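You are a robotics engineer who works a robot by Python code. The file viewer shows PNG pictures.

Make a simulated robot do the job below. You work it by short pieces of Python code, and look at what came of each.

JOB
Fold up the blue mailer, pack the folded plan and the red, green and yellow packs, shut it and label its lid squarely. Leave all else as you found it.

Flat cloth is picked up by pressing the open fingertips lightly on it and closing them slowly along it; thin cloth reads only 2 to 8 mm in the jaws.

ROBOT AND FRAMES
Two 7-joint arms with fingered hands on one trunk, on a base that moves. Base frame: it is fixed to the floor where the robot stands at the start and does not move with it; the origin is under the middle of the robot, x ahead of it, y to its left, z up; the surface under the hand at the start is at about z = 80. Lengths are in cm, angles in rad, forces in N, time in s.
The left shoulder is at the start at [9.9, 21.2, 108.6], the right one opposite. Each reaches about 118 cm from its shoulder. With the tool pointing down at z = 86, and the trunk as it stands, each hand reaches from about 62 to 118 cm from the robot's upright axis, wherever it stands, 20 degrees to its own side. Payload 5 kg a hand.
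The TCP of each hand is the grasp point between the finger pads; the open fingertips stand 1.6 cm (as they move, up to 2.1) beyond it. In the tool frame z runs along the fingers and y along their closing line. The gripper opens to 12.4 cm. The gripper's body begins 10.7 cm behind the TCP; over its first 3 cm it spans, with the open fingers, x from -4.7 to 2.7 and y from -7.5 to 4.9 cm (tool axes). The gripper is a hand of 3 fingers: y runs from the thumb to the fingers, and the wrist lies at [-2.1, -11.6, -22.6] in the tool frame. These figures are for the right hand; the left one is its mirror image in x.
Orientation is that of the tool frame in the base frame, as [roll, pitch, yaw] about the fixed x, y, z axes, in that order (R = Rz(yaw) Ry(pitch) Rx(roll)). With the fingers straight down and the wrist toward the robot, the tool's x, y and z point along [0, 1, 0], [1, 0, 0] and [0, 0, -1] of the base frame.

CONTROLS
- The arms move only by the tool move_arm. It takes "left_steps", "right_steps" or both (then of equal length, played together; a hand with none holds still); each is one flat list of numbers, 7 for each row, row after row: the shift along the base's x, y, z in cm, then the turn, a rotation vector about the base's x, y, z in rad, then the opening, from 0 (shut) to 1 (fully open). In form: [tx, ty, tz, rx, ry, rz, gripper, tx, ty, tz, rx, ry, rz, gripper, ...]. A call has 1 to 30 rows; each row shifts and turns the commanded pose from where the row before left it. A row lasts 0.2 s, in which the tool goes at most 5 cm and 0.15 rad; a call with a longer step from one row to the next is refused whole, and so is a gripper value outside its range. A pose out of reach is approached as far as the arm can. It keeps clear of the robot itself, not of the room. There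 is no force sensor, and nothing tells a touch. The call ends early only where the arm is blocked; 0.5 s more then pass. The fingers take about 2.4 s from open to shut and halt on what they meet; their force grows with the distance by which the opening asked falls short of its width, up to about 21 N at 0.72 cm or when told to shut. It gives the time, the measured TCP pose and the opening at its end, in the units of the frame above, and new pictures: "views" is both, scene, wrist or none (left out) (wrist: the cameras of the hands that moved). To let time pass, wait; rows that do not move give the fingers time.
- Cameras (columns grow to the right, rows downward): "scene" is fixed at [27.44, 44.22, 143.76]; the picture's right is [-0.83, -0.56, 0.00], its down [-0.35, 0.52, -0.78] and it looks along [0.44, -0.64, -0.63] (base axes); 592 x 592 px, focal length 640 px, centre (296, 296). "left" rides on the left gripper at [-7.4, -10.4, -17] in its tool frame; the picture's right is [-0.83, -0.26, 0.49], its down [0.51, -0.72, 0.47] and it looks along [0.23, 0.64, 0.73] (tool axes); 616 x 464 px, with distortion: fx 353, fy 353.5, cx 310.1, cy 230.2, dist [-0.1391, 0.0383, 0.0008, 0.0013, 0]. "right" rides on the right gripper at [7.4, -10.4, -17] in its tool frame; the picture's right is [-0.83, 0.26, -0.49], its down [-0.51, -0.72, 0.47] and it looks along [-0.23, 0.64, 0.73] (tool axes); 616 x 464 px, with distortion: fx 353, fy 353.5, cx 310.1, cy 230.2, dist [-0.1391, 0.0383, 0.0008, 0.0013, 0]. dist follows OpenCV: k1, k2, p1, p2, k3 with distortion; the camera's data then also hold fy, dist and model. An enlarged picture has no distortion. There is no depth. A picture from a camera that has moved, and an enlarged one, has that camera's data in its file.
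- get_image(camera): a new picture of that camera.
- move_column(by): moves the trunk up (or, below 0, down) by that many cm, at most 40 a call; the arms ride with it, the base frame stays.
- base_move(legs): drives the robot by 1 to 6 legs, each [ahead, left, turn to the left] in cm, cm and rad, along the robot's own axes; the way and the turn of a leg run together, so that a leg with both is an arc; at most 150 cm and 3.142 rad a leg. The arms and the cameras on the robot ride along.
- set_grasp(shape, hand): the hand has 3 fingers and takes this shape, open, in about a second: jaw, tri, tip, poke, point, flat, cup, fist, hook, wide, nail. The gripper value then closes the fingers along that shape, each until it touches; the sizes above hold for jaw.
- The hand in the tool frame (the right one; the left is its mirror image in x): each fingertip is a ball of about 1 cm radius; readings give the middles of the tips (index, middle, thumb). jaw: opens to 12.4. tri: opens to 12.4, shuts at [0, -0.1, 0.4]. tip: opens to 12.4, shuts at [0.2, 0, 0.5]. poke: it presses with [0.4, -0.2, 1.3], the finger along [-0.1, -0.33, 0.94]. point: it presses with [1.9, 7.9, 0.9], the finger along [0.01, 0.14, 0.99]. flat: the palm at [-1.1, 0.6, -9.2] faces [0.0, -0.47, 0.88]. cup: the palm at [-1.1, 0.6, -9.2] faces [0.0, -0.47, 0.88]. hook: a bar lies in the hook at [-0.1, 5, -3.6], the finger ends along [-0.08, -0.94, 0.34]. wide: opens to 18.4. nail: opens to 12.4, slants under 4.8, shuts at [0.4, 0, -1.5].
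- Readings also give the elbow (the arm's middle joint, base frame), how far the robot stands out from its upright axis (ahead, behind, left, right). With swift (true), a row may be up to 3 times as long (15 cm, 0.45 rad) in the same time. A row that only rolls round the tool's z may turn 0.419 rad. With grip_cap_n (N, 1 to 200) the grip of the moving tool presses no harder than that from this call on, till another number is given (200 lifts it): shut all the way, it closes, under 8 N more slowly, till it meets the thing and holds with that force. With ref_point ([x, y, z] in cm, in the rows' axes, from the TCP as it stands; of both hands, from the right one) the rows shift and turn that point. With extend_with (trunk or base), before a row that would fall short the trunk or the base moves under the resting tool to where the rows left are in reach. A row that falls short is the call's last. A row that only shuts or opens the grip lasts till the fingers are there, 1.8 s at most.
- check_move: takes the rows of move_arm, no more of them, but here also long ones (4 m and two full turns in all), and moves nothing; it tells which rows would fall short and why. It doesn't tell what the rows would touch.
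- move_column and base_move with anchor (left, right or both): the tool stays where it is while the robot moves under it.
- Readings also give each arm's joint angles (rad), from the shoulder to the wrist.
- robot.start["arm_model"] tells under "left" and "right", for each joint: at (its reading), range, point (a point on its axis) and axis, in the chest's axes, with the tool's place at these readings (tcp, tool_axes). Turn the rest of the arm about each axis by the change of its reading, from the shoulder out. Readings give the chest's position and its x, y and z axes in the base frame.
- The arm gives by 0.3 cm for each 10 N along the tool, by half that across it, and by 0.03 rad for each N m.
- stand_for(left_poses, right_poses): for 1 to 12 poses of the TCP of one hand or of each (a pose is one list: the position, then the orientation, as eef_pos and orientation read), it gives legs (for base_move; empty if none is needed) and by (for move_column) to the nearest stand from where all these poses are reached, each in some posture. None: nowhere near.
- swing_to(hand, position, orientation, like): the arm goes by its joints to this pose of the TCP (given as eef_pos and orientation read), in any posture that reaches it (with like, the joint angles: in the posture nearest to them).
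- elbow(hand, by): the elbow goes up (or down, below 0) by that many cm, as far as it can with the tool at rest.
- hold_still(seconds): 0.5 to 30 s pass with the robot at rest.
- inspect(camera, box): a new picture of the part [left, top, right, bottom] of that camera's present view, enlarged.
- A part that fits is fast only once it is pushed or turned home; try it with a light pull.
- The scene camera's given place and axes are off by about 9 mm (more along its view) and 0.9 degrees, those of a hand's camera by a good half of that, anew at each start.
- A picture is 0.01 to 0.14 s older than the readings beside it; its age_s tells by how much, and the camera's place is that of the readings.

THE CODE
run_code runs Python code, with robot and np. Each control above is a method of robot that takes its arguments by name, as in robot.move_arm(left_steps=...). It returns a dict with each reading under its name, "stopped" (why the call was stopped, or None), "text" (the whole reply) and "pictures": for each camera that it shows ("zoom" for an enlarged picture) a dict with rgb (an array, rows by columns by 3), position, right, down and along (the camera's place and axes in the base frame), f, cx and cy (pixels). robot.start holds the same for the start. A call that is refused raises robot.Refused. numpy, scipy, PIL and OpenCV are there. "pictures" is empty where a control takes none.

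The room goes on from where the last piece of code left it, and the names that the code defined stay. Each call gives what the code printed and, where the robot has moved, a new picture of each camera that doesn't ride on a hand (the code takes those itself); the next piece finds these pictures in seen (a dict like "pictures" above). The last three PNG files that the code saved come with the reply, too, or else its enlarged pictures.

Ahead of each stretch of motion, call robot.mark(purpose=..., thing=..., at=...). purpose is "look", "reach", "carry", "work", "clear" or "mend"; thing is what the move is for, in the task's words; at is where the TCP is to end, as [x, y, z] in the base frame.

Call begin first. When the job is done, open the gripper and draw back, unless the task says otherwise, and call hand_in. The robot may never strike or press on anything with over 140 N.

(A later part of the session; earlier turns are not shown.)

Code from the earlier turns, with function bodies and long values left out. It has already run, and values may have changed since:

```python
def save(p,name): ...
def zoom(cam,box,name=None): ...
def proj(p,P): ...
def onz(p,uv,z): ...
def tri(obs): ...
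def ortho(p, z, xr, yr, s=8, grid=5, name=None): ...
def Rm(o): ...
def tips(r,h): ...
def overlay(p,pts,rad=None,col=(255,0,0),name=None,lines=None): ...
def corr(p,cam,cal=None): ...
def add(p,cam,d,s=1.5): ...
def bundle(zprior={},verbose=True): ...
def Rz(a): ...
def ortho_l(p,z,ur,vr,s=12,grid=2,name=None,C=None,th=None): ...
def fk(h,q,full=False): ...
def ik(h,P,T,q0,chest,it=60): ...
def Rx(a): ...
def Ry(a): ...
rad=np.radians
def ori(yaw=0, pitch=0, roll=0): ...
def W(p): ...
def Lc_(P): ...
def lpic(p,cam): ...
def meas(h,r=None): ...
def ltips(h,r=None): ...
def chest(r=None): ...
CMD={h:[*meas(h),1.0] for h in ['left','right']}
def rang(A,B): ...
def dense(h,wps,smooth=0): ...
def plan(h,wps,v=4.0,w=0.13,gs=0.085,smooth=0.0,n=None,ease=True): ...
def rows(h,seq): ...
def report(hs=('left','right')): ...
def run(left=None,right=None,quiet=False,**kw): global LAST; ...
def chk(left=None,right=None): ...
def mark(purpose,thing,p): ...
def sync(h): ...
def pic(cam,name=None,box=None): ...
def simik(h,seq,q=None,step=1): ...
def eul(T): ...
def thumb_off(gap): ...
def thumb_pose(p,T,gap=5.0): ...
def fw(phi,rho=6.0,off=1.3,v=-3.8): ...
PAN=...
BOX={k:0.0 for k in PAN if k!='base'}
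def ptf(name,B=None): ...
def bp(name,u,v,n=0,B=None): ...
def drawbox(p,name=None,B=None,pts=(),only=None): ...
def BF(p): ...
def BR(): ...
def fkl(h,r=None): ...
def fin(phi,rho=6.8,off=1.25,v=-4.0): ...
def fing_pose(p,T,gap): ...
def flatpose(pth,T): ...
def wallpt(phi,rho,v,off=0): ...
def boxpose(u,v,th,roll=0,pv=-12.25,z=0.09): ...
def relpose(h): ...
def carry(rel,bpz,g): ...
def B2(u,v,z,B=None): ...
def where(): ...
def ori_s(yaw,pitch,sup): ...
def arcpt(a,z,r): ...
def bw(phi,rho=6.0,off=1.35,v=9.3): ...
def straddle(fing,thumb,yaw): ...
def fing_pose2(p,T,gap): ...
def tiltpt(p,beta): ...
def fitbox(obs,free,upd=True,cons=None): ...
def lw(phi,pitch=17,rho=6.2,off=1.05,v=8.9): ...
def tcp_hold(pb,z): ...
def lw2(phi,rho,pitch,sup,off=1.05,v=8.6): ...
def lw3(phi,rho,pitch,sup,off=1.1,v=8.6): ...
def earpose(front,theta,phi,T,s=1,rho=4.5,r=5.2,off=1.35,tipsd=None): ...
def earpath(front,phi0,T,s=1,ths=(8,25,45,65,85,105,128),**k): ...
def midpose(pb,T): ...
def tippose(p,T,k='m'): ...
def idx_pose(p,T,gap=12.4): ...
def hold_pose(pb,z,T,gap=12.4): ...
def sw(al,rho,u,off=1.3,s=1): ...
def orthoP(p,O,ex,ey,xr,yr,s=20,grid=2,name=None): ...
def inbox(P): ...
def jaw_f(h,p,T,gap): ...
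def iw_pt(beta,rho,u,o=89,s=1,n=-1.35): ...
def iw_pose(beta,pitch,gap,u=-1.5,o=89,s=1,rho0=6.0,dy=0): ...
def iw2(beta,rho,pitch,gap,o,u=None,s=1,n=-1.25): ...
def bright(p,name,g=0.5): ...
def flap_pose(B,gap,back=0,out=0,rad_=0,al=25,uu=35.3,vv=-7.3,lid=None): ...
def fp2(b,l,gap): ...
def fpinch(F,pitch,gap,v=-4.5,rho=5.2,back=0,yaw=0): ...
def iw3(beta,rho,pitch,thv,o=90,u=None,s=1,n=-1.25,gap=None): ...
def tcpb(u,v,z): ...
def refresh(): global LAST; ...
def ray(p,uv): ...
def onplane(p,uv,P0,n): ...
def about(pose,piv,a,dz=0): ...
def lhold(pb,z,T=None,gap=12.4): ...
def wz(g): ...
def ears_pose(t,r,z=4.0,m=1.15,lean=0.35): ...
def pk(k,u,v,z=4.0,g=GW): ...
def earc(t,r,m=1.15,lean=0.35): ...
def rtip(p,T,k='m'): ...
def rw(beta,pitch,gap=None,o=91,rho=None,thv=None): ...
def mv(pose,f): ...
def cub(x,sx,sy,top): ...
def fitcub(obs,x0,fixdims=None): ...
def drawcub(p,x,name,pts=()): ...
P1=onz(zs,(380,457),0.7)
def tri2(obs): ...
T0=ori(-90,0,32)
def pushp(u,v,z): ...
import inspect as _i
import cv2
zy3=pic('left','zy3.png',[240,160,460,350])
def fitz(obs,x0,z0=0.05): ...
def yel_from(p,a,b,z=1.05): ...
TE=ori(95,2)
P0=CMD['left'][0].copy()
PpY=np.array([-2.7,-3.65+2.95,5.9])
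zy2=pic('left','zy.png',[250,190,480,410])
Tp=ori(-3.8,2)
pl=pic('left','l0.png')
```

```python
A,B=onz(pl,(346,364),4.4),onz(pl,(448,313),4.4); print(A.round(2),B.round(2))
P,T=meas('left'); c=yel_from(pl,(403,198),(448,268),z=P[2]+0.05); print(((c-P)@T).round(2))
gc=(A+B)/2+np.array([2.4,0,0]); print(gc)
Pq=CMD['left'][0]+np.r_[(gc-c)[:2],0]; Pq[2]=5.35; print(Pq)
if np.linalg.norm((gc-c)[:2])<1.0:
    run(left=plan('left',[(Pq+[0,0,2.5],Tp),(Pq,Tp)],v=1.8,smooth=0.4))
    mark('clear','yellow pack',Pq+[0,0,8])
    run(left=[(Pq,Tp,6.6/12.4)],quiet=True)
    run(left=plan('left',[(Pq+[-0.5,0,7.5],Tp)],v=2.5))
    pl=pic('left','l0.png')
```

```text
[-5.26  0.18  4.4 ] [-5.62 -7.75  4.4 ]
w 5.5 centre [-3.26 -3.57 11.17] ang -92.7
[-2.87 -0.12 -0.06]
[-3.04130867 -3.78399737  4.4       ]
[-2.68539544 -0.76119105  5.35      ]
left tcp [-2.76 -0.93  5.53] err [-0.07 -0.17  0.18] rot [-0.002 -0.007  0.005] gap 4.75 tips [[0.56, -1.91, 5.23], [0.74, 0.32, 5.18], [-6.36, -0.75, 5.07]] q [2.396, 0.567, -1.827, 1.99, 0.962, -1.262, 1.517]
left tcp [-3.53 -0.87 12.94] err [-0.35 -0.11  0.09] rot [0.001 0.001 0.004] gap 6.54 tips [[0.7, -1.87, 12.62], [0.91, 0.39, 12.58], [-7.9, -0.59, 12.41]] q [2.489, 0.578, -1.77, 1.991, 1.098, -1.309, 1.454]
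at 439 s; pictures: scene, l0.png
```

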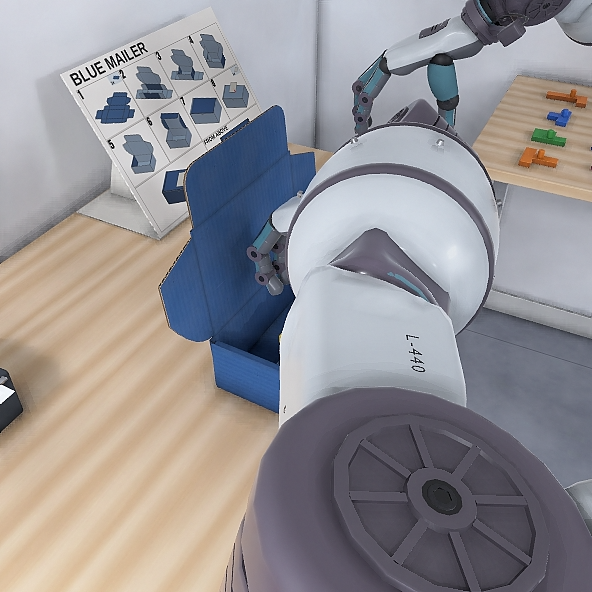

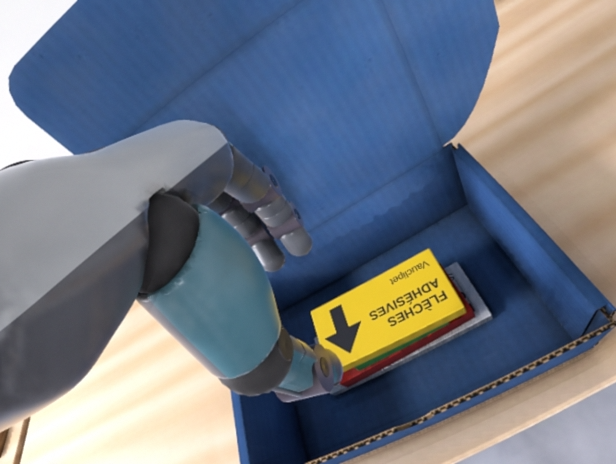

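```python
def tool_on(p,uv,P,T,x):
    o=(p['position']-P)@T; d=ray(p,uv); d=(d[1] if isinstance(d,tuple) else d)@T
    return o+d*(x-o[0])/d[0]
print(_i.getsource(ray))
P0,T0=np.array([9.87,39.84,5.51]),ori(42,2)
for n,uv,x in [('iDIP',(205,205),-1.95),('iPIP',(143,108),-2.05),('tIP',(217,373),-1.3),('tMCP',(145,362),-1.9)]:
    print('gap2.6',n,tool_on(zy3,uv,P0,T0,x).round(2))
P1,T1=np.array([-7.15,31.75,5.13]),ori(65,2)
for n,uv,x in [('iDIP',(171,65),-1.95),('iPIP',(127,8),-2.05),('tIP',(213,336),-1.3),('tMCP',(140,303),-1.9)]:
    print('gap4.9',n,tool_on(zy2,uv,P1,T1,x).round(2))
zs=pic('scene','zs.png',[330,0,510,180])
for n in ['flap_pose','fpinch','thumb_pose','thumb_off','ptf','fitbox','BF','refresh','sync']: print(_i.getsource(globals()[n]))
```

```text
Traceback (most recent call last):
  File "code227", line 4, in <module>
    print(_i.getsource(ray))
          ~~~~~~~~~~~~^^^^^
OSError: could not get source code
at 439 s; pictures: none, as the robot has not moved
```

```python
print(ray(zy3,(205,205)))
P0,T0=np.array([9.87,39.84,5.51]),ori(42,2)
for n,uv,x in [('iDIP',(205,205),-1.95),('iPIP',(143,108),-2.05),('tIP',(217,373),-1.3),('tMCP',(145,362),-1.9)]:
    print('gap2.6',n,tool_on(zy3,uv,P0,T0,x).round(2))
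P1,T1=np.array([-7.15,31.75,5.13]),ori(65,2)
for n,uv,x in [('iDIP',(171,65),-1.95),('iPIP',(127,8),-2.05),('tIP',(213,336),-1.3),('tMCP',(140,303),-1.9)]:
    print('gap4.9',n,tool_on(zy2,uv,P1,T1,x).round(2))
zs=pic('scene','zs.png',[330,0,510,180])
```

```text
(array([ 6.46048621, 26.57212349, 22.55390124]), array([ 0.29692877,  0.61865502, -0.7273921 ]))
gap2.6 iDIP [-1.95  2.32 -1.28]
gap2.6 iPIP [-2.05  4.   -3.77]
gap2.6 tIP [-1.3  -2.57 -2.09]
gap2.6 tMCP [-1.9  -4.11 -6.43]
gap4.9 iDIP [-1.95  4.39 -1.08]
gap4.9 iPIP [-2.05  5.03 -3.58]
gap4.9 tIP [-1.3  -4.79 -2.28]
gap4.9 tMCP [-1.9  -5.34 -6.5 ]
at 439 s; pictures: zs.png
```

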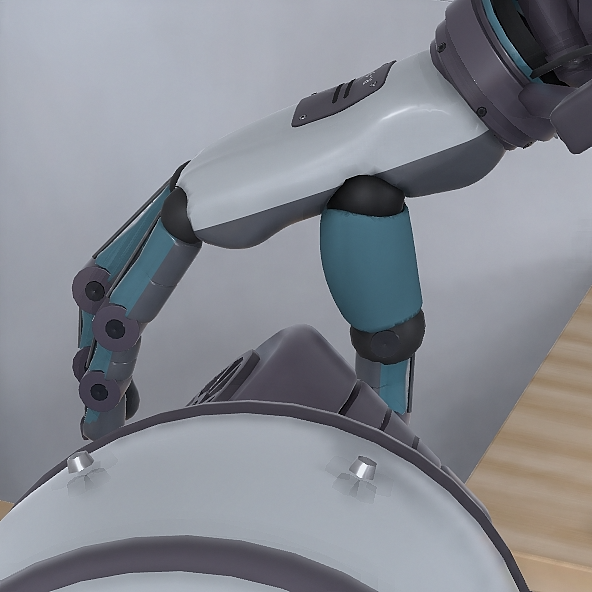

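```python
pr=pic('right'); pl=pic('left'); ps=pic('scene',None,[140,80,420,360])
drawbox(pr,'a.png',only=['lid','T','dL','dR','F','B','oL','oR'])
drawbox(pl,'b.png',only=['lid','T','dL','dR','F','B','oL','oR'])
drawbox(ps,'c.png',only=['lid','T','dL','dR','F','B','oL','oR'])
```

```text
at 439 s; pictures: a.png, b.png, c.png
```

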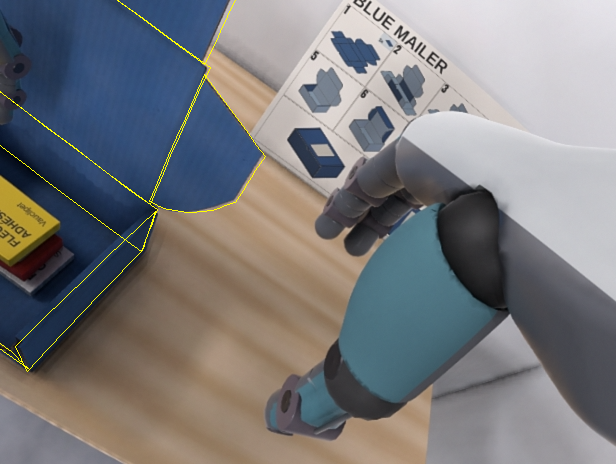

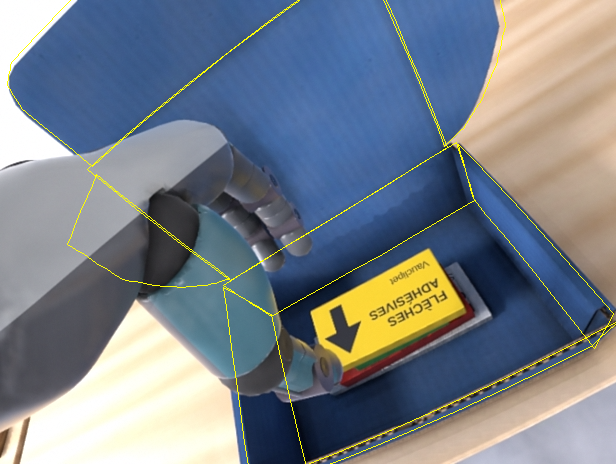

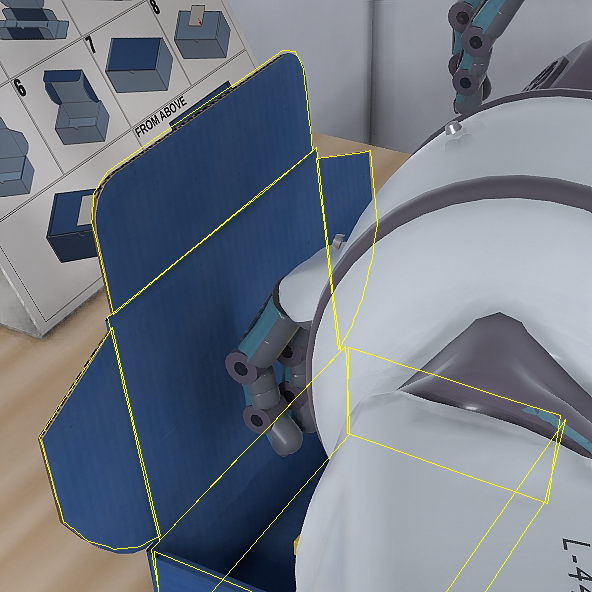

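```python
def hand_spheres(h,pose):
    P,T,G=pose; g=G*12.4; m=1 if h=='right' else -1
    ch={}
    for n,x in (('idx',0.85),('mid',-1.6)):
        ch[n]=[((x,g/2+0.95,0.5),1.05),((x,g/2+1.6,-1.3),1.2),((x,0.4*g+3.1,-3.7),1.3),((x,3.3,-8.4),1.5)]
    ch['thb']=[((0,-g/2-1.05,0.35),1.1),((0.1,-g/2-1.8,-2.2),1.4),((0.3,-0.35*g-3.5,-6.5),1.7),((0.3,-4.5,-11.5),2.3)]
    ch['palm1']=[((0.6,2.6,-9),2.0),((-0.2,-7.5,-18),3.2)]; ch['palm2']=[((-1.8,2.6,-9),2.0),((-1.8,-7.5,-18),3.2)]
    ch['wrist']=[((-2.1,-9.5,-20),4.2),((-2.1,-11.6,-22.6),5.5)]; ch['cam']=[((7.4,-10.4,-17),2.0),((3,-10.4,-19),1.2)]
    out=[]
    for n,c in ch.items():
        for i in range(len(c)-1):
            for s in np.linspace(0,1,5)[:None if i==len(c)-2 else -1]:
                p=(1-s)*np.array(c[i][0])+s*np.array(c[i+1][0]); r=(1-s)*c[i][1]+s*c[i+1][1]
                out.append((n+('' if len(c)==2 else str(round(i+s,2))),P+T@(p*[m,1,1]),r))
    return out
def pdist(k,Pts,B):
    R,t=ptf(k,B); Q=(Pts-t)@R; poly=np.array(PAN[k][3],float)
    d2=np.array([-cv2.pointPolygonTest(poly.astype(np.float32),(float(q[0]),float(q[1])),True) for q in Q])
    return np.hypot(np.maximum(d2,0),Q[:,2]+0.15)-0.15
def clear(h,pose,B=None,panels=('lid','T','dL','dR','F','B','oL','oR','iL','iR'),skip=(),lim=1.0):
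    B=B or BOX; S=hand_spheres(h,pose); Pts=np.array([s[1] for s in S]); r=np.array([s[2] for s in S]); o={}
    for k in panels:
        d=pdist(k,Pts,B)-r
        if k in skip: d=np.where([s[0][:3] in('idx','mid','thb') and float(s[0][3:])<0.9 for s in S],9,d)
        i=d.argmin()
        if d[i]<lim: o[k]=(S[i][0],round(float(d[i]),1))
    d=Pts[:,2]-r; 
    if d.min()<lim+1: o['table']=(S[d.argmin()][0],round(float(d.min()),1))
    return o
def hh(pL,pR):
    A,Bq=hand_spheres('left',pL),hand_spheres('right',pR)
    D=np.linalg.norm(np.array([a[1] for a in A])[:,None]-np.array([b[1] for b in Bq])[None],axis=2)-np.array([a[2] for a in A])[:,None]-np.array([b[2] for b in Bq])[None]
    i,j=np.unravel_index(D.argmin(),D.shape); return A[i][0],Bq[j][0],round(float(D.min()),1)
def BX(**kw): B=dict(BOX); B.update(kw); return B
def tuck_pose(beta,pitch,gap,lid=None,d=5.4,v=0,back=0):
    B=BX(T=beta) if lid is None else BX(T=beta,lid=lid); T=ori(BOX['th'],pitch)
    return (bp('T',31.35+d,v,-0.15,B)-T[:,2]*(0.45+back),T,gap/12.4)
def dust_pose(h,beta,psi,gap,lid=None,tilt=35,a=10.8,d=4.8,back=0,out=0):
    s=1 if h=='left' else -1; k='dL' if s>0 else 'dR'
    B=BX(**{k:beta}) if lid is None else BX(**{k:beta,'lid':lid})
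    R,_=ptf('lid',B); ea,ev,en=R[:,0],R[:,1]*s,R[:,2]   # along lid, outward, inner normal
    rd=ev*np.cos(rad(psi))+en*np.sin(rad(psi)); y=-en*np.cos(rad(psi))+ev*np.sin(rad(psi))
    z=-rd*np.cos(rad(tilt))-ea*np.sin(rad(tilt)); T=np.column_stack([np.cross(y,z),y,z])
    return (bp(k,15.9+a,s*(11.1+d),-0.15,B)-z*(0.45+back)+y*out,T,gap/12.4)
q=None
for b,pi,l in [(0,-5,-3.8),(15,15,0),(40,45,3),(70,62,3),(100,72,3),(115,75,3)]:
    ps_=tuck_pose(b,pi,0.3,l); print(b,clear('right',ps_,BX(T=b,lid=l),skip=('T',))); q=simik('right',[ps_],q=q)
print()
qL=qR=None
for b,psi,l,ti in [(0,0,-2,32),(25,28,0,32),(55,50,0,32),(100,57,0,32),(100,57,25,36),(100,57,46,40)]:
    B=BX(T=57,dL=b,dR=b,lid=l); L,R_=dust_pose('left',b,psi,0.6,l,ti),dust_pose('right',b,psi,0.6,l,ti)
    print(b,l,clear('left',L,B,skip=('dL',)),hh(L,R_)); qL=simik('left',[L],q=qL); qR=simik('right',[R_],q=qR)
```

```text
0 {'T': ('idx1.0', 0.3)}
0 [ 8.4 -4.  29. ] [ 2.44  0.49 -1.42  1.49  1.28 -1.56  1.02] 0.0 0.0 elbow [-26. -41.  40.]
15 {'T': ('mid1.0', 0.3)}
0 [ 5.4 -3.9 29. ] [ 2.37  0.6  -1.37  1.84  0.92 -1.53  1.23] 0.0 0.0 elbow [-27. -45.  36.]
40 {'T': ('mid1.0', 0.2)}
0 [ 2.1 -3.8 27.7] [ 2.17  0.67 -1.38  2.18  0.22 -1.57  1.41] 0.0 0.0 elbow [-29. -48.  28.]
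70 {'T': ('thb1.0', 0.3)}
0 [ 0.4 -3.7 25.4] [ 1.9   0.67 -1.33  2.25 -0.3  -1.55  1.39] 0.0 0.0 elbow [-30. -48.  18.]
100 {'T': ('thb1.0', -0.2)}
0 [ 0.1 -3.7 22.5] [ 1.65  0.65 -1.24  2.23 -0.66 -1.43  1.36] 0.0 0.0 elbow [-33. -47.   9.]
115 {'T': ('thb1.0', -0.2)}
0 [ 0.5 -3.7 21.1] [ 1.51  0.61 -1.13  2.19 -0.79 -1.32  1.33] 0.0 0.0 elbow [-36. -46.   4.]

0 -2 {'dL': ('idx1.0', 0.5)} ('idx0.0', 'idx0.0', 28.7)
0 [ 7.4 12.3 18.8] [ 2.01  0.96 -1.29  1.68  1.79 -0.67  0.94] 0.0 0.0 elbow [-38.  58.  24.]
0 [  6.1 -20.2  18.8] [ 1.97  1.09 -1.24  1.72  1.82 -0.67  0.91] 0.0 0.0 elbow [-43. -62.  24.]
25 0 {'dL': ('mid1.0', 0.4)} ('thb0.0', 'thb0.0', 27.6)
0 [ 4.8 11.9 19. ] [ 1.93  1.01 -1.21  2.04  0.81 -0.88  2.03] 0.0 0.0 elbow [-40.  60.  23.]
0 [  3.5 -19.6  19. ] [ 1.9   1.15 -1.18  2.08  0.83 -0.85  2.03] 0.0 0.0 elbow [-46. -63.  23.]
55 0 {'dL': ('thb1.0', 0.4)} ('cam', 'cam', 21.8)
0 [ 2.7 10.3 19.1] [ 1.76  0.81 -1.01  2.18  0.45 -1.47  2.32] 0.0 0.0 elbow [-35.  54.  16.]
0 [  1.6 -17.9  19.1] [ 1.74  0.96 -0.99  2.23  0.48 -1.45  2.35] 0.0 0.0 elbow [-40. -59.  17.]
100 0 {'dL': ('thb1.0', -0.8)} ('cam', 'cam', 10.9)
0 [ 1.8  6.7 19.1] [ 1.67  0.62 -0.92  2.19  0.28 -1.73  2.3 ] 0.0 0.0 elbow [-32.  47.  10.]
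0 [  0.9 -14.2  19.1] [ 1.65  0.76 -0.88  2.24  0.33 -1.72  2.34] 0.0 0.0 elbow [-36. -52.  12.]
100 25 {'dL': ('thb1.0', -0.8)} ('cam', 'cam', 9.7)
0 [-2.6  6.9 16.2] [ 1.23  0.55 -0.78  2.32 -0.36 -1.48  2.18] 0.0 0.0 elbow [-42.  44.  -4.]
0 [ -3.4 -14.   16.2] [ 1.19  0.68 -0.71  2.37 -0.33 -1.49  2.24] 0.0 0.0 elbow [-45. -49.  -3.]
100 46 {'dL': ('thb1.0', -0.9), 'table': ('wrist', 1.7)} ('cam', 'cam', 8.5)
0 [-5.   7.  12.6] [ 0.87  0.41 -0.64  2.26 -0.9  -1.04  2.27] 0.0 0.0 elbow [-55.  39. -14.]
0 [ -5.9 -13.9  12.6] [ 0.8   0.5  -0.55  2.31 -0.89 -1.06  2.31] 0.0 0.0 elbow [-58. -42. -13.]
at 439 s; pictures: none, as the robot has not moved
```

```python
def dust_pose(h,beta,psi,gap,lid=None,tilt=35,a=10.8,d=4.8,back=0,out=0,fam=-1):
    s=1 if h=='left' else -1; k='dL' if s>0 else 'dR'
    B=BX(**{k:beta}) if lid is None else BX(**{k:beta,'lid':lid})
    R,_=ptf('lid',B); ea,ev,en=R[:,0],R[:,1]*s,R[:,2]
    rd=ev*np.cos(rad(psi))+en*np.sin(rad(psi)); yo=-en*np.cos(rad(psi))+ev*np.sin(rad(psi)); y=fam*yo
    z=-rd*np.cos(rad(tilt))-ea*np.sin(rad(tilt)); T=np.column_stack([np.cross(y,z),y,z])
    return (bp(k,15.9+a,s*(11.1+d),-0.15,B)-z*(0.45+back)+yo*out,T,gap/12.4)
for ti in (30,40):
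  qL=np.array([1.9,1.0,-1.2,1.6,1.9,-1.5,-1.8]); qR=qL.copy()
  print('tilt',ti)
  for b,psi,l,dt in [(0,10,-2,0),(25,35,0,0),(55,58,0,0),(100,82,0,0),(100,82,25,5),(100,82,46,12)]:
    B=BX(T=57,dL=b,dR=b,lid=l); L,R_=dust_pose('left',b,psi,0.4,l,ti+dt,a=10.3,d=5.3),dust_pose('right',b,psi,0.4,l,ti+dt,a=10.3,d=5.3)
    print(b,l,clear('left',L,B,skip=('dL',),lim=2.5),hh(L,R_)); qL=simik('left',[L],q=qL); qR=simik('right',[R_],q=qR)
```

```text
tilt 30
0 -2 {'dL': ('thb1.0', 0.2)} ('mid0.0', 'mid0.0', 28.6)
0 [ 7.3 12.8 18.3] [ 1.95  0.47 -0.87  0.88  2.3  -1.99 -2.57] 0.3 0.01 elbow [-25.  40.  20.]
0 [  6.  -20.7  18.3] [ 1.91  0.6  -0.83  0.95  2.32 -1.99 -2.55] 0.2 0.01 elbow [-28. -46.  19.]
25 0 {'dL': ('thb1.0', 0.2)} ('mid0.0', 'mid0.0', 27.0)
0 [ 4.5 12.4 18.5] [ 1.7   0.65 -0.64  1.43  2.12 -1.53 -2.19] 0.0 0.0 elbow [-32.  49.  13.]
0 [  3.2 -20.1  18.5] [ 1.64  0.77 -0.57  1.47  2.15 -1.53 -2.19] 0.0 0.0 elbow [-36. -53.  12.]
55 0 {'dL': ('thb1.0', 0.4)} ('mid2.0', 'mid2.0', 23.1)
0 [ 2.3 10.6 18.6] [ 1.58  0.76 -0.6   1.79  1.83 -1.15 -1.76] 0.0 0.0 elbow [-37.  53.  10.]
0 [  1.1 -18.1  18.6] [ 1.5   0.88 -0.51  1.83  1.87 -1.14 -1.78] 0.0 0.0 elbow [-42. -57.  11.]
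100 0 {'dL': ('idx1.0', -0.1)} ('mid2.0', 'mid2.0', 12.1)
0 [ 1.2  6.5 18.7] [ 1.64  0.79 -0.77  2.05  1.22 -0.96 -1.04] 0.0 0.0 elbow [-37.  53.  12.]
0 [  0.3 -13.9  18.7] [ 1.56  0.91 -0.68  2.09  1.26 -0.94 -1.05] 0.0 0.0 elbow [-42. -58.  13.]
100 25 {'dL': ('idx1.0', -0.1)} ('mid2.0', 'mid2.0', 12.0)
0 [-2.9  6.7 15.6] [ 1.4   0.88 -0.75  2.25  0.81 -0.68 -1.04] 0.0 0.0 elbow [-44.  57.   7.]
0 [ -3.8 -13.8  15.6] [ 1.29  1.01 -0.64  2.29  0.83 -0.63 -1.03] 0.0 0.0 elbow [-49. -60.   9.]
100 46 {'dL': ('idx1.0', -0.1), 'F': ('idx2.5', 1.5), 'table': ('cam', 3.3)} ('mid2.0', 'mid2.0', 11.9)
0 [-5.1  6.8 11.9] [ 1.15  0.87 -0.71  2.29  0.44 -0.47 -1.06] 0.0 0.0 elbow [-49.  56.   2.]
0 [ -5.9 -13.7  11.9] [ 1.01  0.98 -0.56  2.33  0.43 -0.43 -1.02] 0.0 0.0 elbow [-55. -60.   4.]
tilt 40
0 -2 {'dL': ('thb1.0', 0.2)} ('mid0.0', 'mid0.0', 28.2)
0 [ 7.3 12.8 18.4] [ 2.06  0.47 -1.07  0.85  2.32 -1.99 -2.54] 0.6 0.03 elbow [-24.  40.  25.]
0 [  6.  -20.7  18.4] [ 2.03  0.6  -1.04  0.93  2.34 -1.99 -2.52] 0.5 0.02 elbow [-27. -46.  24.]
25 0 {'dL': ('thb1.0', 0.2)} ('mid0.0', 'mid0.0', 26.6)
0 [ 4.6 12.3 18.5] [ 1.85  0.68 -0.83  1.38  2.15 -1.57 -2.11] 0.0 0.0 elbow [-31.  49.  18.]
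0 [  3.3 -20.   18.5] [ 1.81  0.8  -0.79  1.42  2.18 -1.56 -2.11] 0.0 0.0 elbow [-35. -54.  18.]
55 0 {'dL': ('thb1.0', 0.4)} ('mid2.0', 'mid2.0', 22.4)
0 [ 2.3 10.6 18.7] [ 1.75  0.79 -0.79  1.72  1.9  -1.21 -1.66] 0.0 0.0 elbow [-35.  53.  16.]
0 [  1.1 -18.1  18.7] [ 1.69  0.92 -0.73  1.76  1.94 -1.2  -1.68] 0.0 0.0 elbow [-40. -58.  16.]
100 0 {'dL': ('idx1.0', -0.1)} ('mid2.0', 'mid2.0', 11.9)
0 [ 1.2  6.5 18.7] [ 1.82  0.81 -0.93  1.97  1.39 -1.   -0.98] 0.0 0.0 elbow [-35.  54.  18.]
0 [  0.4 -13.9  18.7] [ 1.76  0.94 -0.86  2.01  1.42 -0.99 -0.99] 0.0 0.0 elbow [-40. -58.  18.]
100 25 {'dL': ('idx1.0', -0.1)} ('mid2.0', 'mid2.0', 11.8)
0 [-2.9  6.7 15.6] [ 1.61  0.93 -0.92  2.22  0.96 -0.75 -0.92] 0.0 0.0 elbow [-41.  58.  14.]
0 [ -3.7 -13.8  15.6] [ 1.55  1.07 -0.85  2.26  0.98 -0.7  -0.91] 0.0 0.0 elbow [-47. -62.  15.]
100 46 {'T': ('palm2', 1.7), 'dL': ('idx1.0', -0.1), 'F': ('idx2.25', 2.5)} ('mid2.0', 'mid2.0', 11.7)
0 [-5.1  6.7 11.9] [ 1.38  0.95 -0.88  2.31  0.53 -0.58 -0.87] 0.0 0.0 elbow [-46.  58.   8.]
0 [ -5.9 -13.7  11.9] [ 1.28  1.09 -0.79  2.34  0.5  -0.53 -0.81] 0.0 0.0 elbow [-51. -62.  11.]
at 439 s; pictures: none, as the robot has not moved
```

```python
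def pathclear(h,seq,B=None,skip=(),lim=1.0):
    for i,p in enumerate(seq):
        c=clear(h,p,B,skip=skip,lim=lim)
        if c: print(h,i,np.round(p[0],1),c)
Lw=dust_pose('left',0,25,4.0,tilt=35,a=10.3,d=5.3,back=6)
print(Lw[0],Lw[1].round(2))
sL=plan('left',[([-5,8,16],ori(-22,2),0.45),([-3,20,20],ori(-75,0,15),0.38),([4,22,22],ori(-125,0,40),0.33),Lw],v=3.5,w=0.14,smooth=1.2)
Rw=tuck_pose(0,-5,4.0,back=5)
sR=plan('right',[([-1,-24,31],ori(3,0),0.6),([5,-13,36],ori(0,-3),0.4),Rw],v=3.0,smooth=1.2,n=len(sL))
print(len(sL)); pathclear('left',sL,lim=1.5); pathclear('right',sR,lim=1.5)
print([hh(a,b)[2] for a,b in zip(sL,sR)])
simik('left',sL,step=4); simik('right',sR,step=6)
chk(left=sL,right=sR)
```

```text
[ 6.11841851 17.27162616 21.99533783] [[ 0.32 -0.92  0.24]
 [-0.53 -0.39 -0.75]
 [ 0.78  0.11 -0.61]]
23
[15.5, 18.8, 22.1, 25.1, 27.8, 30.3, 31.6, 32.1, 32.5, 32.7, 32.7, 32.4, 31.7, 31.0, 30.3, 29.6, 28.9, 27.8, 26.3, 24.5, 22.4, 20.2, 19.5]
0 [-3.4  0.3 13.2] [ 2.3   0.62 -1.54  2.    1.02 -1.42  1.31] 0.0 0.0 elbow [-27.  46.  33.]
4 [-4.6 10.5 16.8] [ 2.1   0.87 -1.22  2.04  1.22 -1.28  0.57] 0.0 0.0 elbow [-35.  56.  27.]
8 [-3.5 17.3 19.1] [ 2.01  0.95 -1.06  1.93  1.52 -1.25 -0.21] 0.0 0.0 elbow [-38.  58.  25.]
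12 [-0.7 20.7 20.7] [ 1.93  0.95 -0.92  1.79  1.76 -1.28 -0.93] 0.0 0.0 elbow [-38.  59.  23.]
16 [ 3.1 21.7 21.7] [ 1.84  0.86 -0.77  1.59  1.95 -1.43 -1.6 ] 0.0 0.0 elbow [-36.  56.  20.]
20 [ 5.5 18.7 22. ] [ 1.85  0.67 -0.7   1.26  2.15 -1.73 -2.1 ] 0.0 0.0 elbow [-30.  49.  18.]
22 [ 6.1 17.3 22. ] [ 1.89  0.59 -0.73  1.11  2.21 -1.86 -2.25] 0.0 0.0 elbow [-28.  46.  19.]
0 [ -3.9 -29.7  22.4] [ 2.25  1.17 -1.29  2.03  1.22 -1.34  0.8 ] 0.0 0.0 elbow [-46. -64.  31.]
6 [ -1.2 -24.4  29.9] [ 2.3   0.96 -1.18  1.88  1.28 -1.56  0.81] 0.0 0.0 elbow [-38. -58.  33.]
12 [  2.8 -17.1  34.2] [ 2.42  0.76 -1.27  1.69  1.3  -1.62  0.87] 0.0 0.0 elbow [-32. -51.  38.]
18 [ 6.8 -8.8 35. ] [ 2.46  0.56 -1.33  1.51  1.3  -1.63  0.93] 0.0 0.0 elbow [-27. -44.  41.]
22 [ 8.8 -4.  33.9] [ 2.46  0.46 -1.36  1.42  1.29 -1.63  0.96] 0.0 0.0 elbow [-25. -39.  41.]
every row is in reach
left fingertips at the last pose, as now bent (base frame): [[64.3, 8.7, 101.8], [65.1, 7.5, 103.6], [72.0, 12.7, 101.5]]
right fingertips at the last pose, as now bent (base frame): [[79.3, -8.4, 113.0], [79.5, -10.9, 113.0], [67.6, -10.4, 114.2]]
at 439 s; pictures: scene
```

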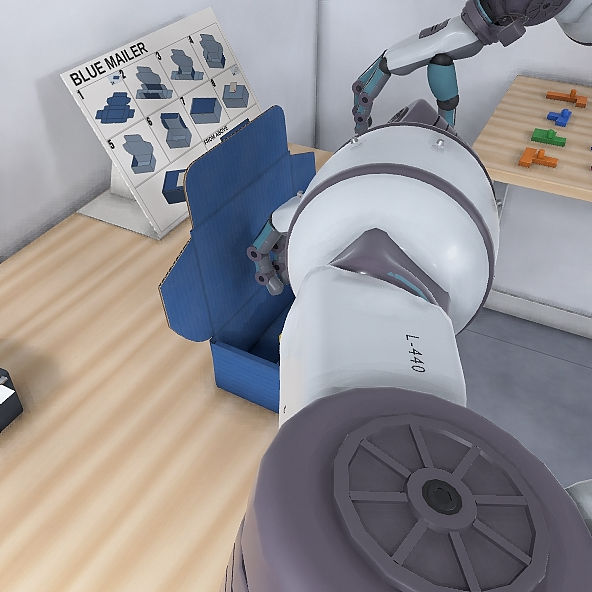

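```python
mark('reach','blue mailer',tuck_pose(0,-5,0)[0])
run(left=sL,right=sR)
pr=pic('right'); pl=pic('left')
drawbox(pr,'a.png',only=['lid','T','dL','dR','F','B'],pts=ltips('right'))
drawbox(pl,'b.png',only=['lid','T','dL','dR','F','B','oL'],pts=ltips('left'));
```

```text
left tcp [ 5.92 17.08 22.09] err [-0.2  -0.2   0.09] rot [-0.004  0.002 -0.003] gap 4.1 tips [[2.98, 15.95, 21.46], [3.79, 14.69, 23.36], [8.81, 17.98, 21.43]] q [2.135, 0.721, -1.279, 1.122, 2.569, -1.681, -2.436]
right tcp [ 8.74 -4.07 34.01] err [-0.06 -0.03  0.06] rot [-0.004 -0.001  0.   ] gap 4.08 tips [[11.77, -3.38, 33.28], [11.53, -5.81, 33.25], [5.66, -3.95, 33.89]] q [2.573, 0.469, -1.536, 1.422, 1.405, -1.518, 0.986]
at 444 s; pictures: scene, a.png, b.png
```

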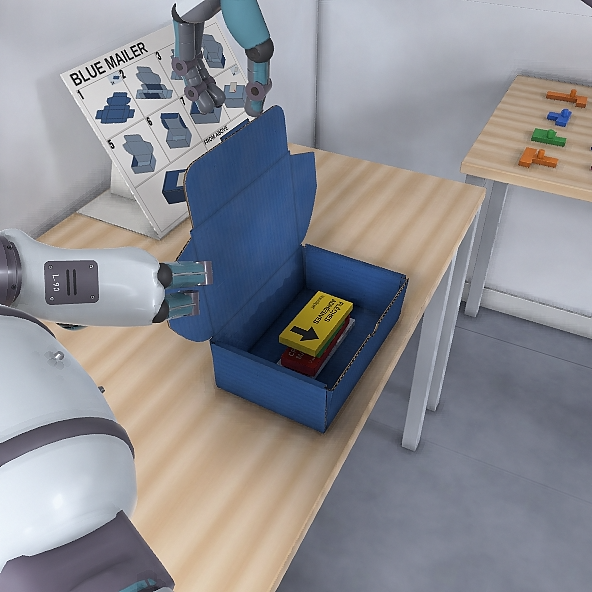

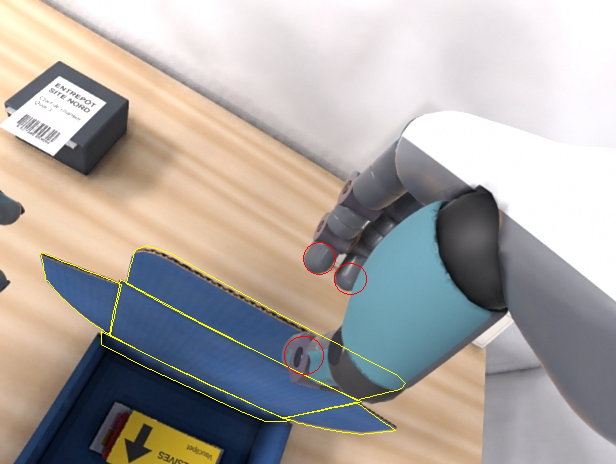

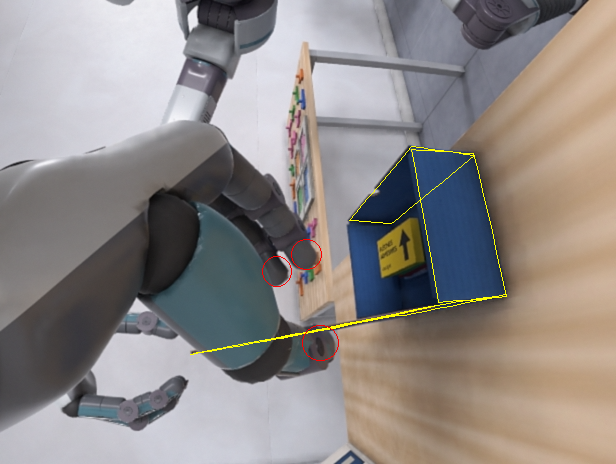

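```python
run(right=plan('right',[tuck_pose(0,-5,1.8)],v=2.0),quiet=True)
run(right=[tuck_pose(0,-5,0)])
def tk(wp): return [tuck_pose(b,p,0,l) for b,p,l in wp]
mark('work','blue mailer',tuck_pose(115,76,0,1)[0])
s=plan('right',tk([(8,15,-1.5),(20,35,-0.5),(32,43,0),(45,50,0)]),v=0.8,w=0.11)
run(right=s)
pr=pic('right'); pl=pic('left')
B=BX(T=45,lid=0)
drawbox(pr,'a.png',B,only=['lid','T','dL','dR','F','B'],pts=ltips('right'))
drawbox(pl,'b.png',B,only=['lid','T','dL','dR','F','B','oL']);
```

```text
right tcp [ 8.3  -4.09 29.04] err [-0.06 -0.07  0.07] rot [-0.004 -0.003  0.   ] gap 0.12 tips [[9.05, -3.25, 28.57], [8.96, -5.57, 28.57], [7.3, -4.08, 28.84]] q [2.524, 0.497, -1.539, 1.496, 1.358, -1.494, 1.035]
right tcp [ 2.29 -3.68 28.32] err [-0.4   0.11  0.75] rot [ 0.002 -0.005  0.007] gap 0.14 tips [[3.34, -2.94, 28.76], [3.26, -5.25, 28.83], [1.93, -3.62, 27.54]] q [2.492, 0.679, -1.754, 2.194, 0.223, -1.51, 1.7]
at 450 s; pictures: scene, a.png, b.png
```

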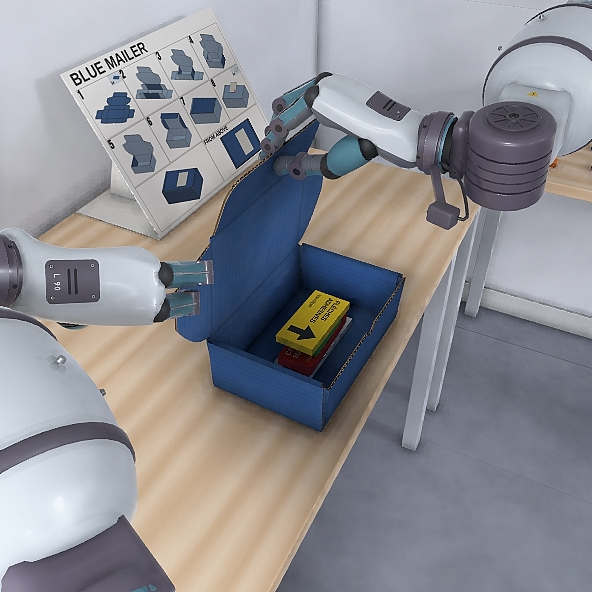

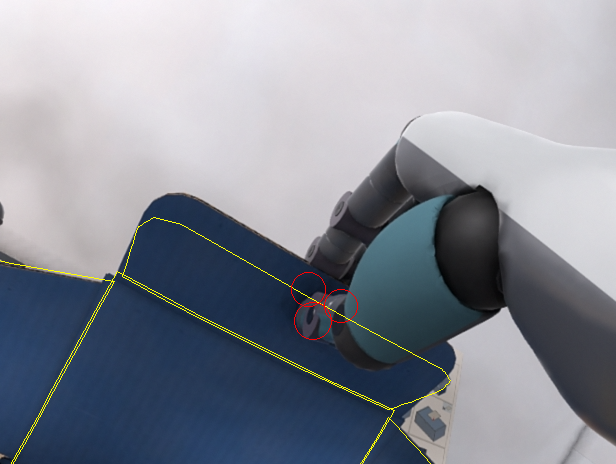

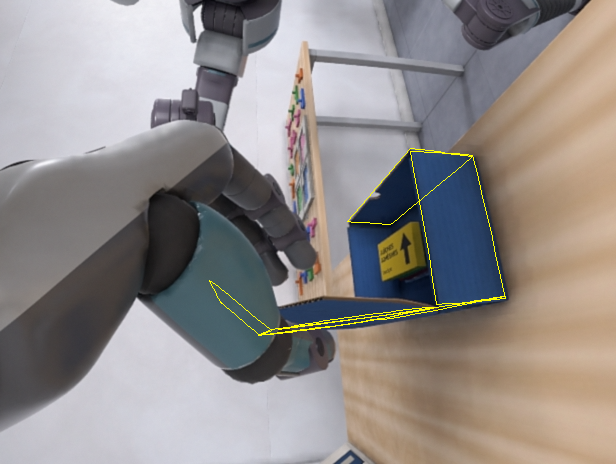

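```python
zs=pic('scene',None,[160,90,420,440])
bright(zs,'a.png',0.6); bright(pr,'b.png',0.55)
```

```text
at 450 s; pictures: a.png, b.png
```

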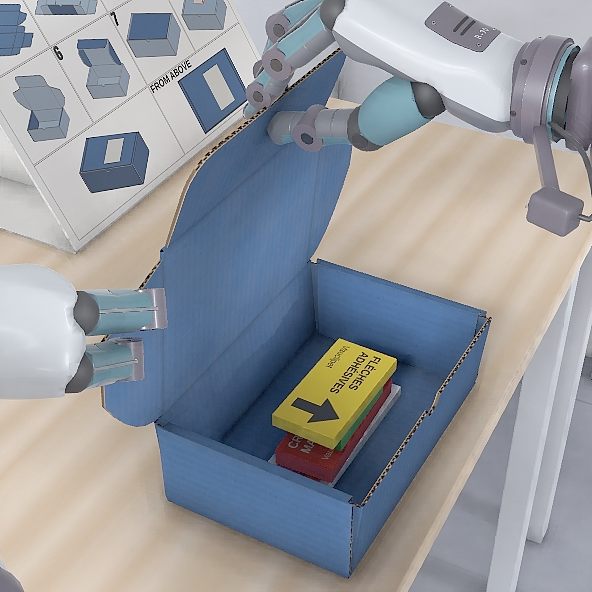

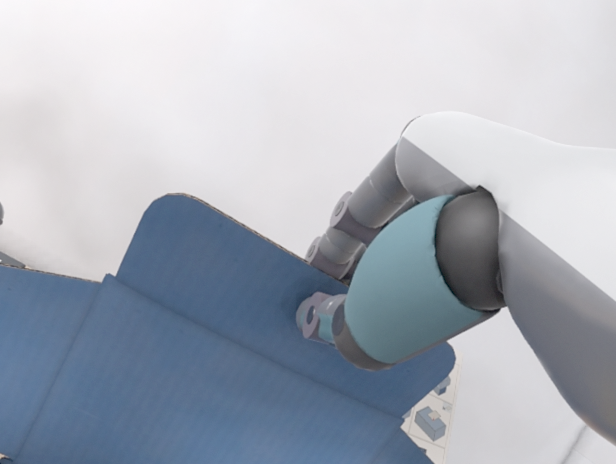

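```python
old=dict(BOX)
for k,u,v,n in [('base',-8,12.3,-0.3),('base',8,12.3,-0.3),('oR',-8.08,-20.1,-0.3)]:
    print(proj(zs,bp(k,u,v,n)).round())
obs=[(zs,'base',-8.15,12.4,-0.3,(349,578)),(zs,'base',8.15,12.4,-0.3,(167,500)),(zs,'F',-15.73,-12.1,-0.3,(492,318)),(zs,'lid',31.4,11.25,-0.15,(161,251)),
     (pr,'lid',31.4,11.25,0,(106,274)),(pr,'T',38.7,8.8,0,(185,195)),(pr,'T',36.8,10.8,0,(147,209)),(pr,'lid',31.4,-11.25,0,(402,427))]
BOX['T']=20
fitbox(obs,['u','v','th','lid','T'])
drawbox(pr,'a.png',only=['lid','T','dL','dR','F','B'],pts=ltips('right'))
drawbox(zs,'b.png',only=['lid','T','dL','dR','F','B','oL'],pts=ltips('right'))
R,t=ptf('T'); print([((p-t)@R).round(2) for p in ltips('right')])
```

```text
[354. 579.]
[173. 499.]
[492. 314.]
{'u': -2.26, 'v': -3.44, 'th': -2.13, 'lid': 8.36, 'T': 14.87} res [[0, 2], [-2, -1], [0, 1], [0, -2], [-2, 3], [9, 3], [-2, -2], [1, -3]]
[array([37.08,  0.71, -0.62]), array([37.14, -1.6 , -0.65]), array([ 3.641e+01, -3.000e-02,  1.090e+00])]
at 450 s; pictures: a.png, b.png
```

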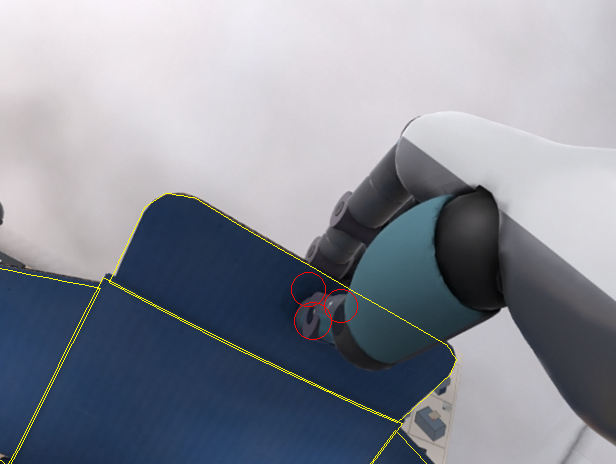

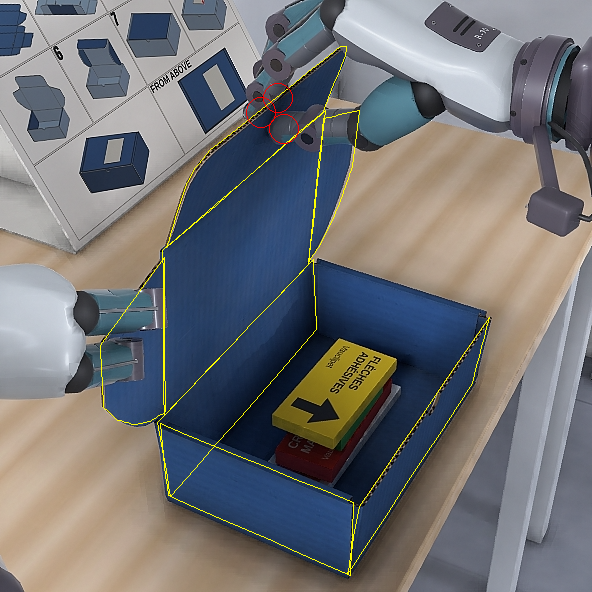

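```python
s=plan('right',tk([(52,58,0),(60,64,0)]),v=0.5,w=0.09)
run(right=s)
pr=pic('right'); zs=pic('scene',None,[160,90,420,440])
B=BX(T=60,lid=0)
drawbox(pr,'a.png',B,only=['lid','T','dL','dR','F','B'],pts=ltips('right'))
drawbox(zs,'b.png',B,only=['lid','T','dL','dR','F','B','oL']);
```

```text
right tcp [ 1.77 -3.55 26.89] err [-0.39  0.05  0.47] rot [0.004 0.003 0.006] gap 0.11 tips [[2.61, -2.75, 27.5], [2.59, -5.09, 27.51], [1.59, -3.49, 26.05]] q [2.412, 0.663, -1.852, 2.224, -0.145, -1.606, 1.791]
at 451 s; pictures: scene, a.png, b.png
```

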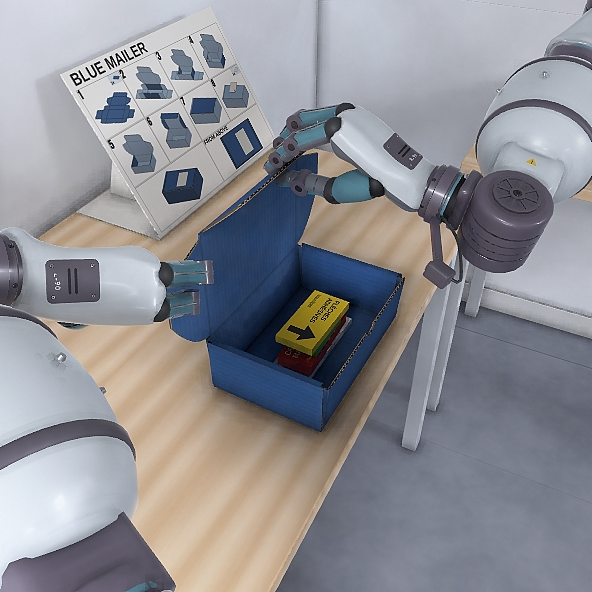

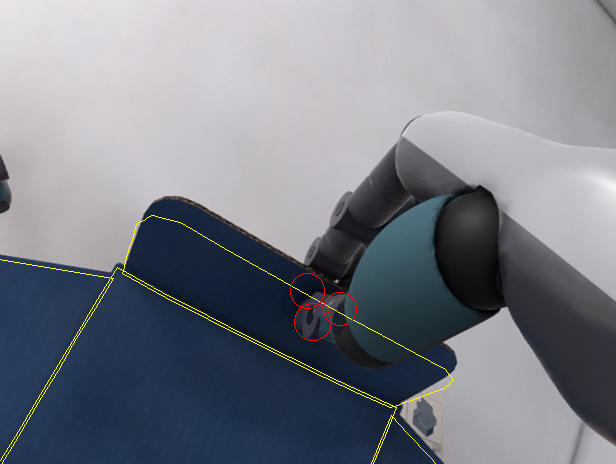

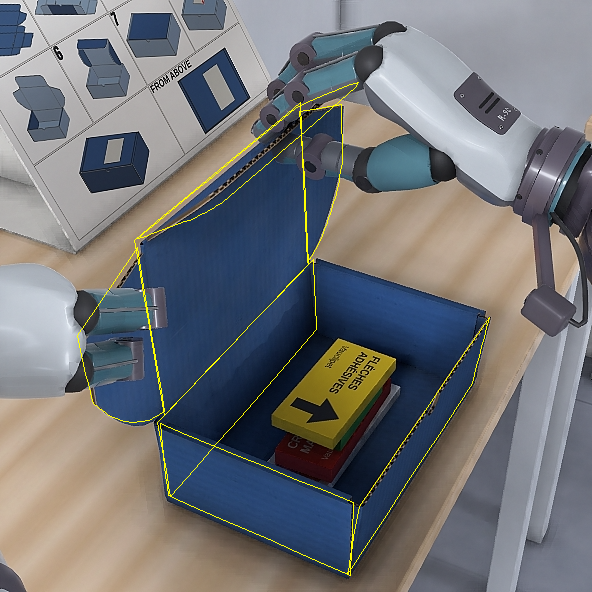

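```python
s=plan('right',tk([(75,68,0),(90,73,0),(105,77,0),(118,80,0)]),v=0.9,w=0.09)
run(right=s)
pr=pic('right'); zs=pic('scene',None,[160,90,420,440]); pl=pic('left')
B=BX(T=118,lid=0)
drawbox(pr,'a.png',B,only=['lid','T','dL','dR','F','B'],pts=ltips('right'))
drawbox(zs,'b.png',B,only=['lid','T','dL','dR','F','B','oL']);
drawbox(pl,'c.png',B,only=['lid','T','dL','dR','F','B','oL']);
```

```text
right tcp [ 1.37 -3.46 21.93] err [-0.35  0.12  0.86] rot [ 0.001 -0.02   0.006] gap 0.15 tips [[1.95, -2.62, 22.74], [1.9, -5.08, 22.87], [1.49, -3.5, 20.81]] q [2.29, 0.606, -2.021, 2.147, -0.62, -1.759, 1.899]
at 454 s; pictures: scene, a.png, b.png, c.png
```

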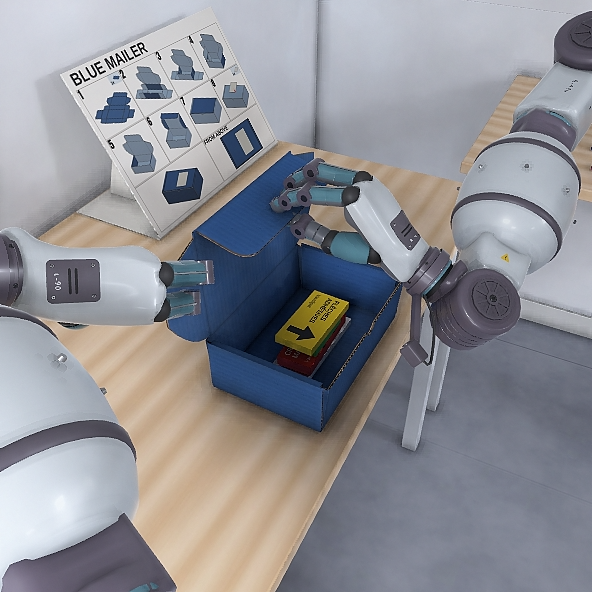

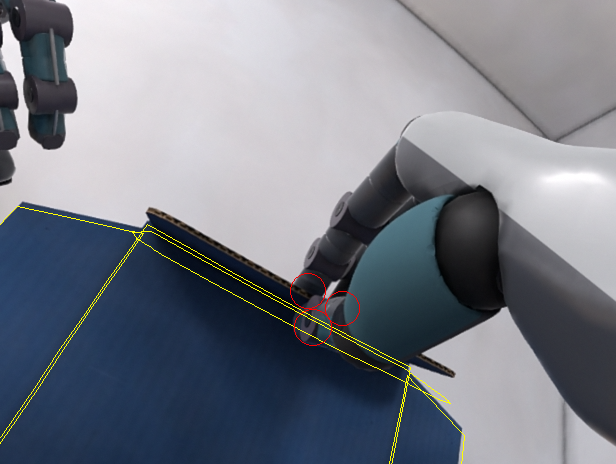

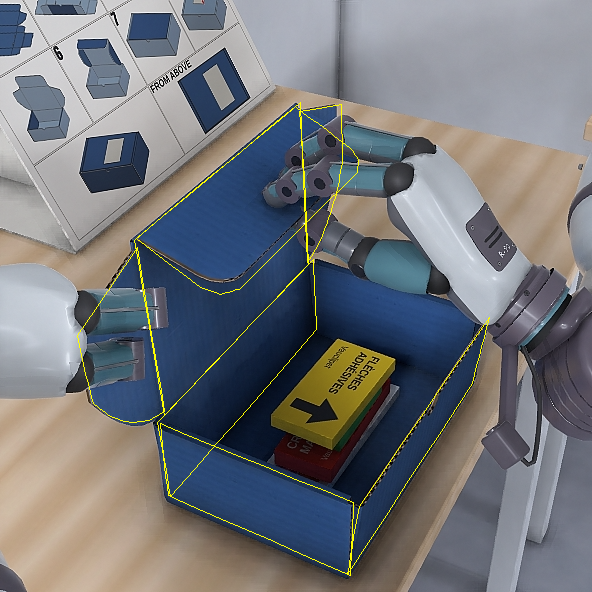

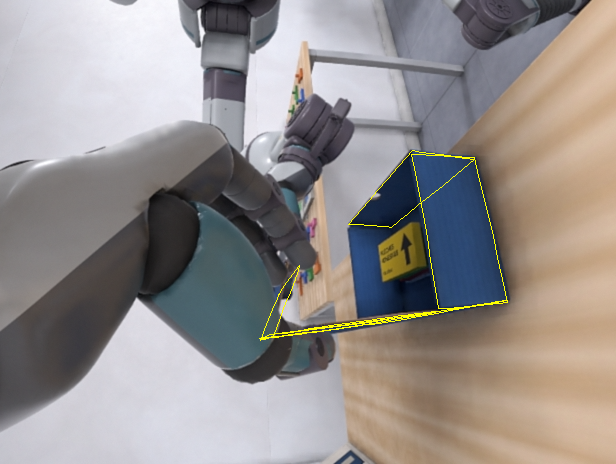

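```python
run(right=plan('right',tk([(130,84,0)]),v=0.6,w=0.06))
pr=pic('right'); drawbox(pr,'b.png',BX(T=117,lid=0),only=['lid','T','dL','dR'])
mark('clear','blue mailer',tuck_pose(95,72,3.0,0,back=6)[0])
a=tuck_pose(100,74,1.6,0); b=tuck_pose(85,70,3.0,0,back=2.5); c=tuck_pose(85,66,3.5,0,back=6.5)
run(right=plan('right',[a,b,c],v=1.5,gs=0.07,smooth=0.5))
pr=pic('right'); zs=pic('scene',None,[160,90,420,440]); pl=pic('left')
B=BX(T=58,lid=-2)
drawbox(pr,'a.png',B,only=['lid','T','dL','dR','F','B'])
drawbox(zs,'c.png',B,only=['lid','T','dL','dR','F','B','oL']);
```

```text
right tcp [ 1.89 -3.56 21.08] err [-0.41  0.05  1.01] rot [-0.003 -0.033  0.001] gap 0.1 tips [[2.49, -2.88, 22.18], [2.35, -5.12, 22.24], [2.15, -3.55, 20.09]] q [2.21, 0.604, -1.997, 2.093, -0.757, -1.758, 1.885]
right tcp [-4.86 -3.31 26.79] err [-0.24  0.04 -0.07] rot [-0.001 -0.005  0.005] gap 3.39 tips [[-3.35, -2.47, 28.94], [-3.33, -4.97, 29.05], [-5.75, -3.32, 24.06]] q [2.342, 0.672, -1.805, 2.37, -0.23, -1.754, 1.716]
at 458 s; pictures: scene, b.png, a.png, c.png
```

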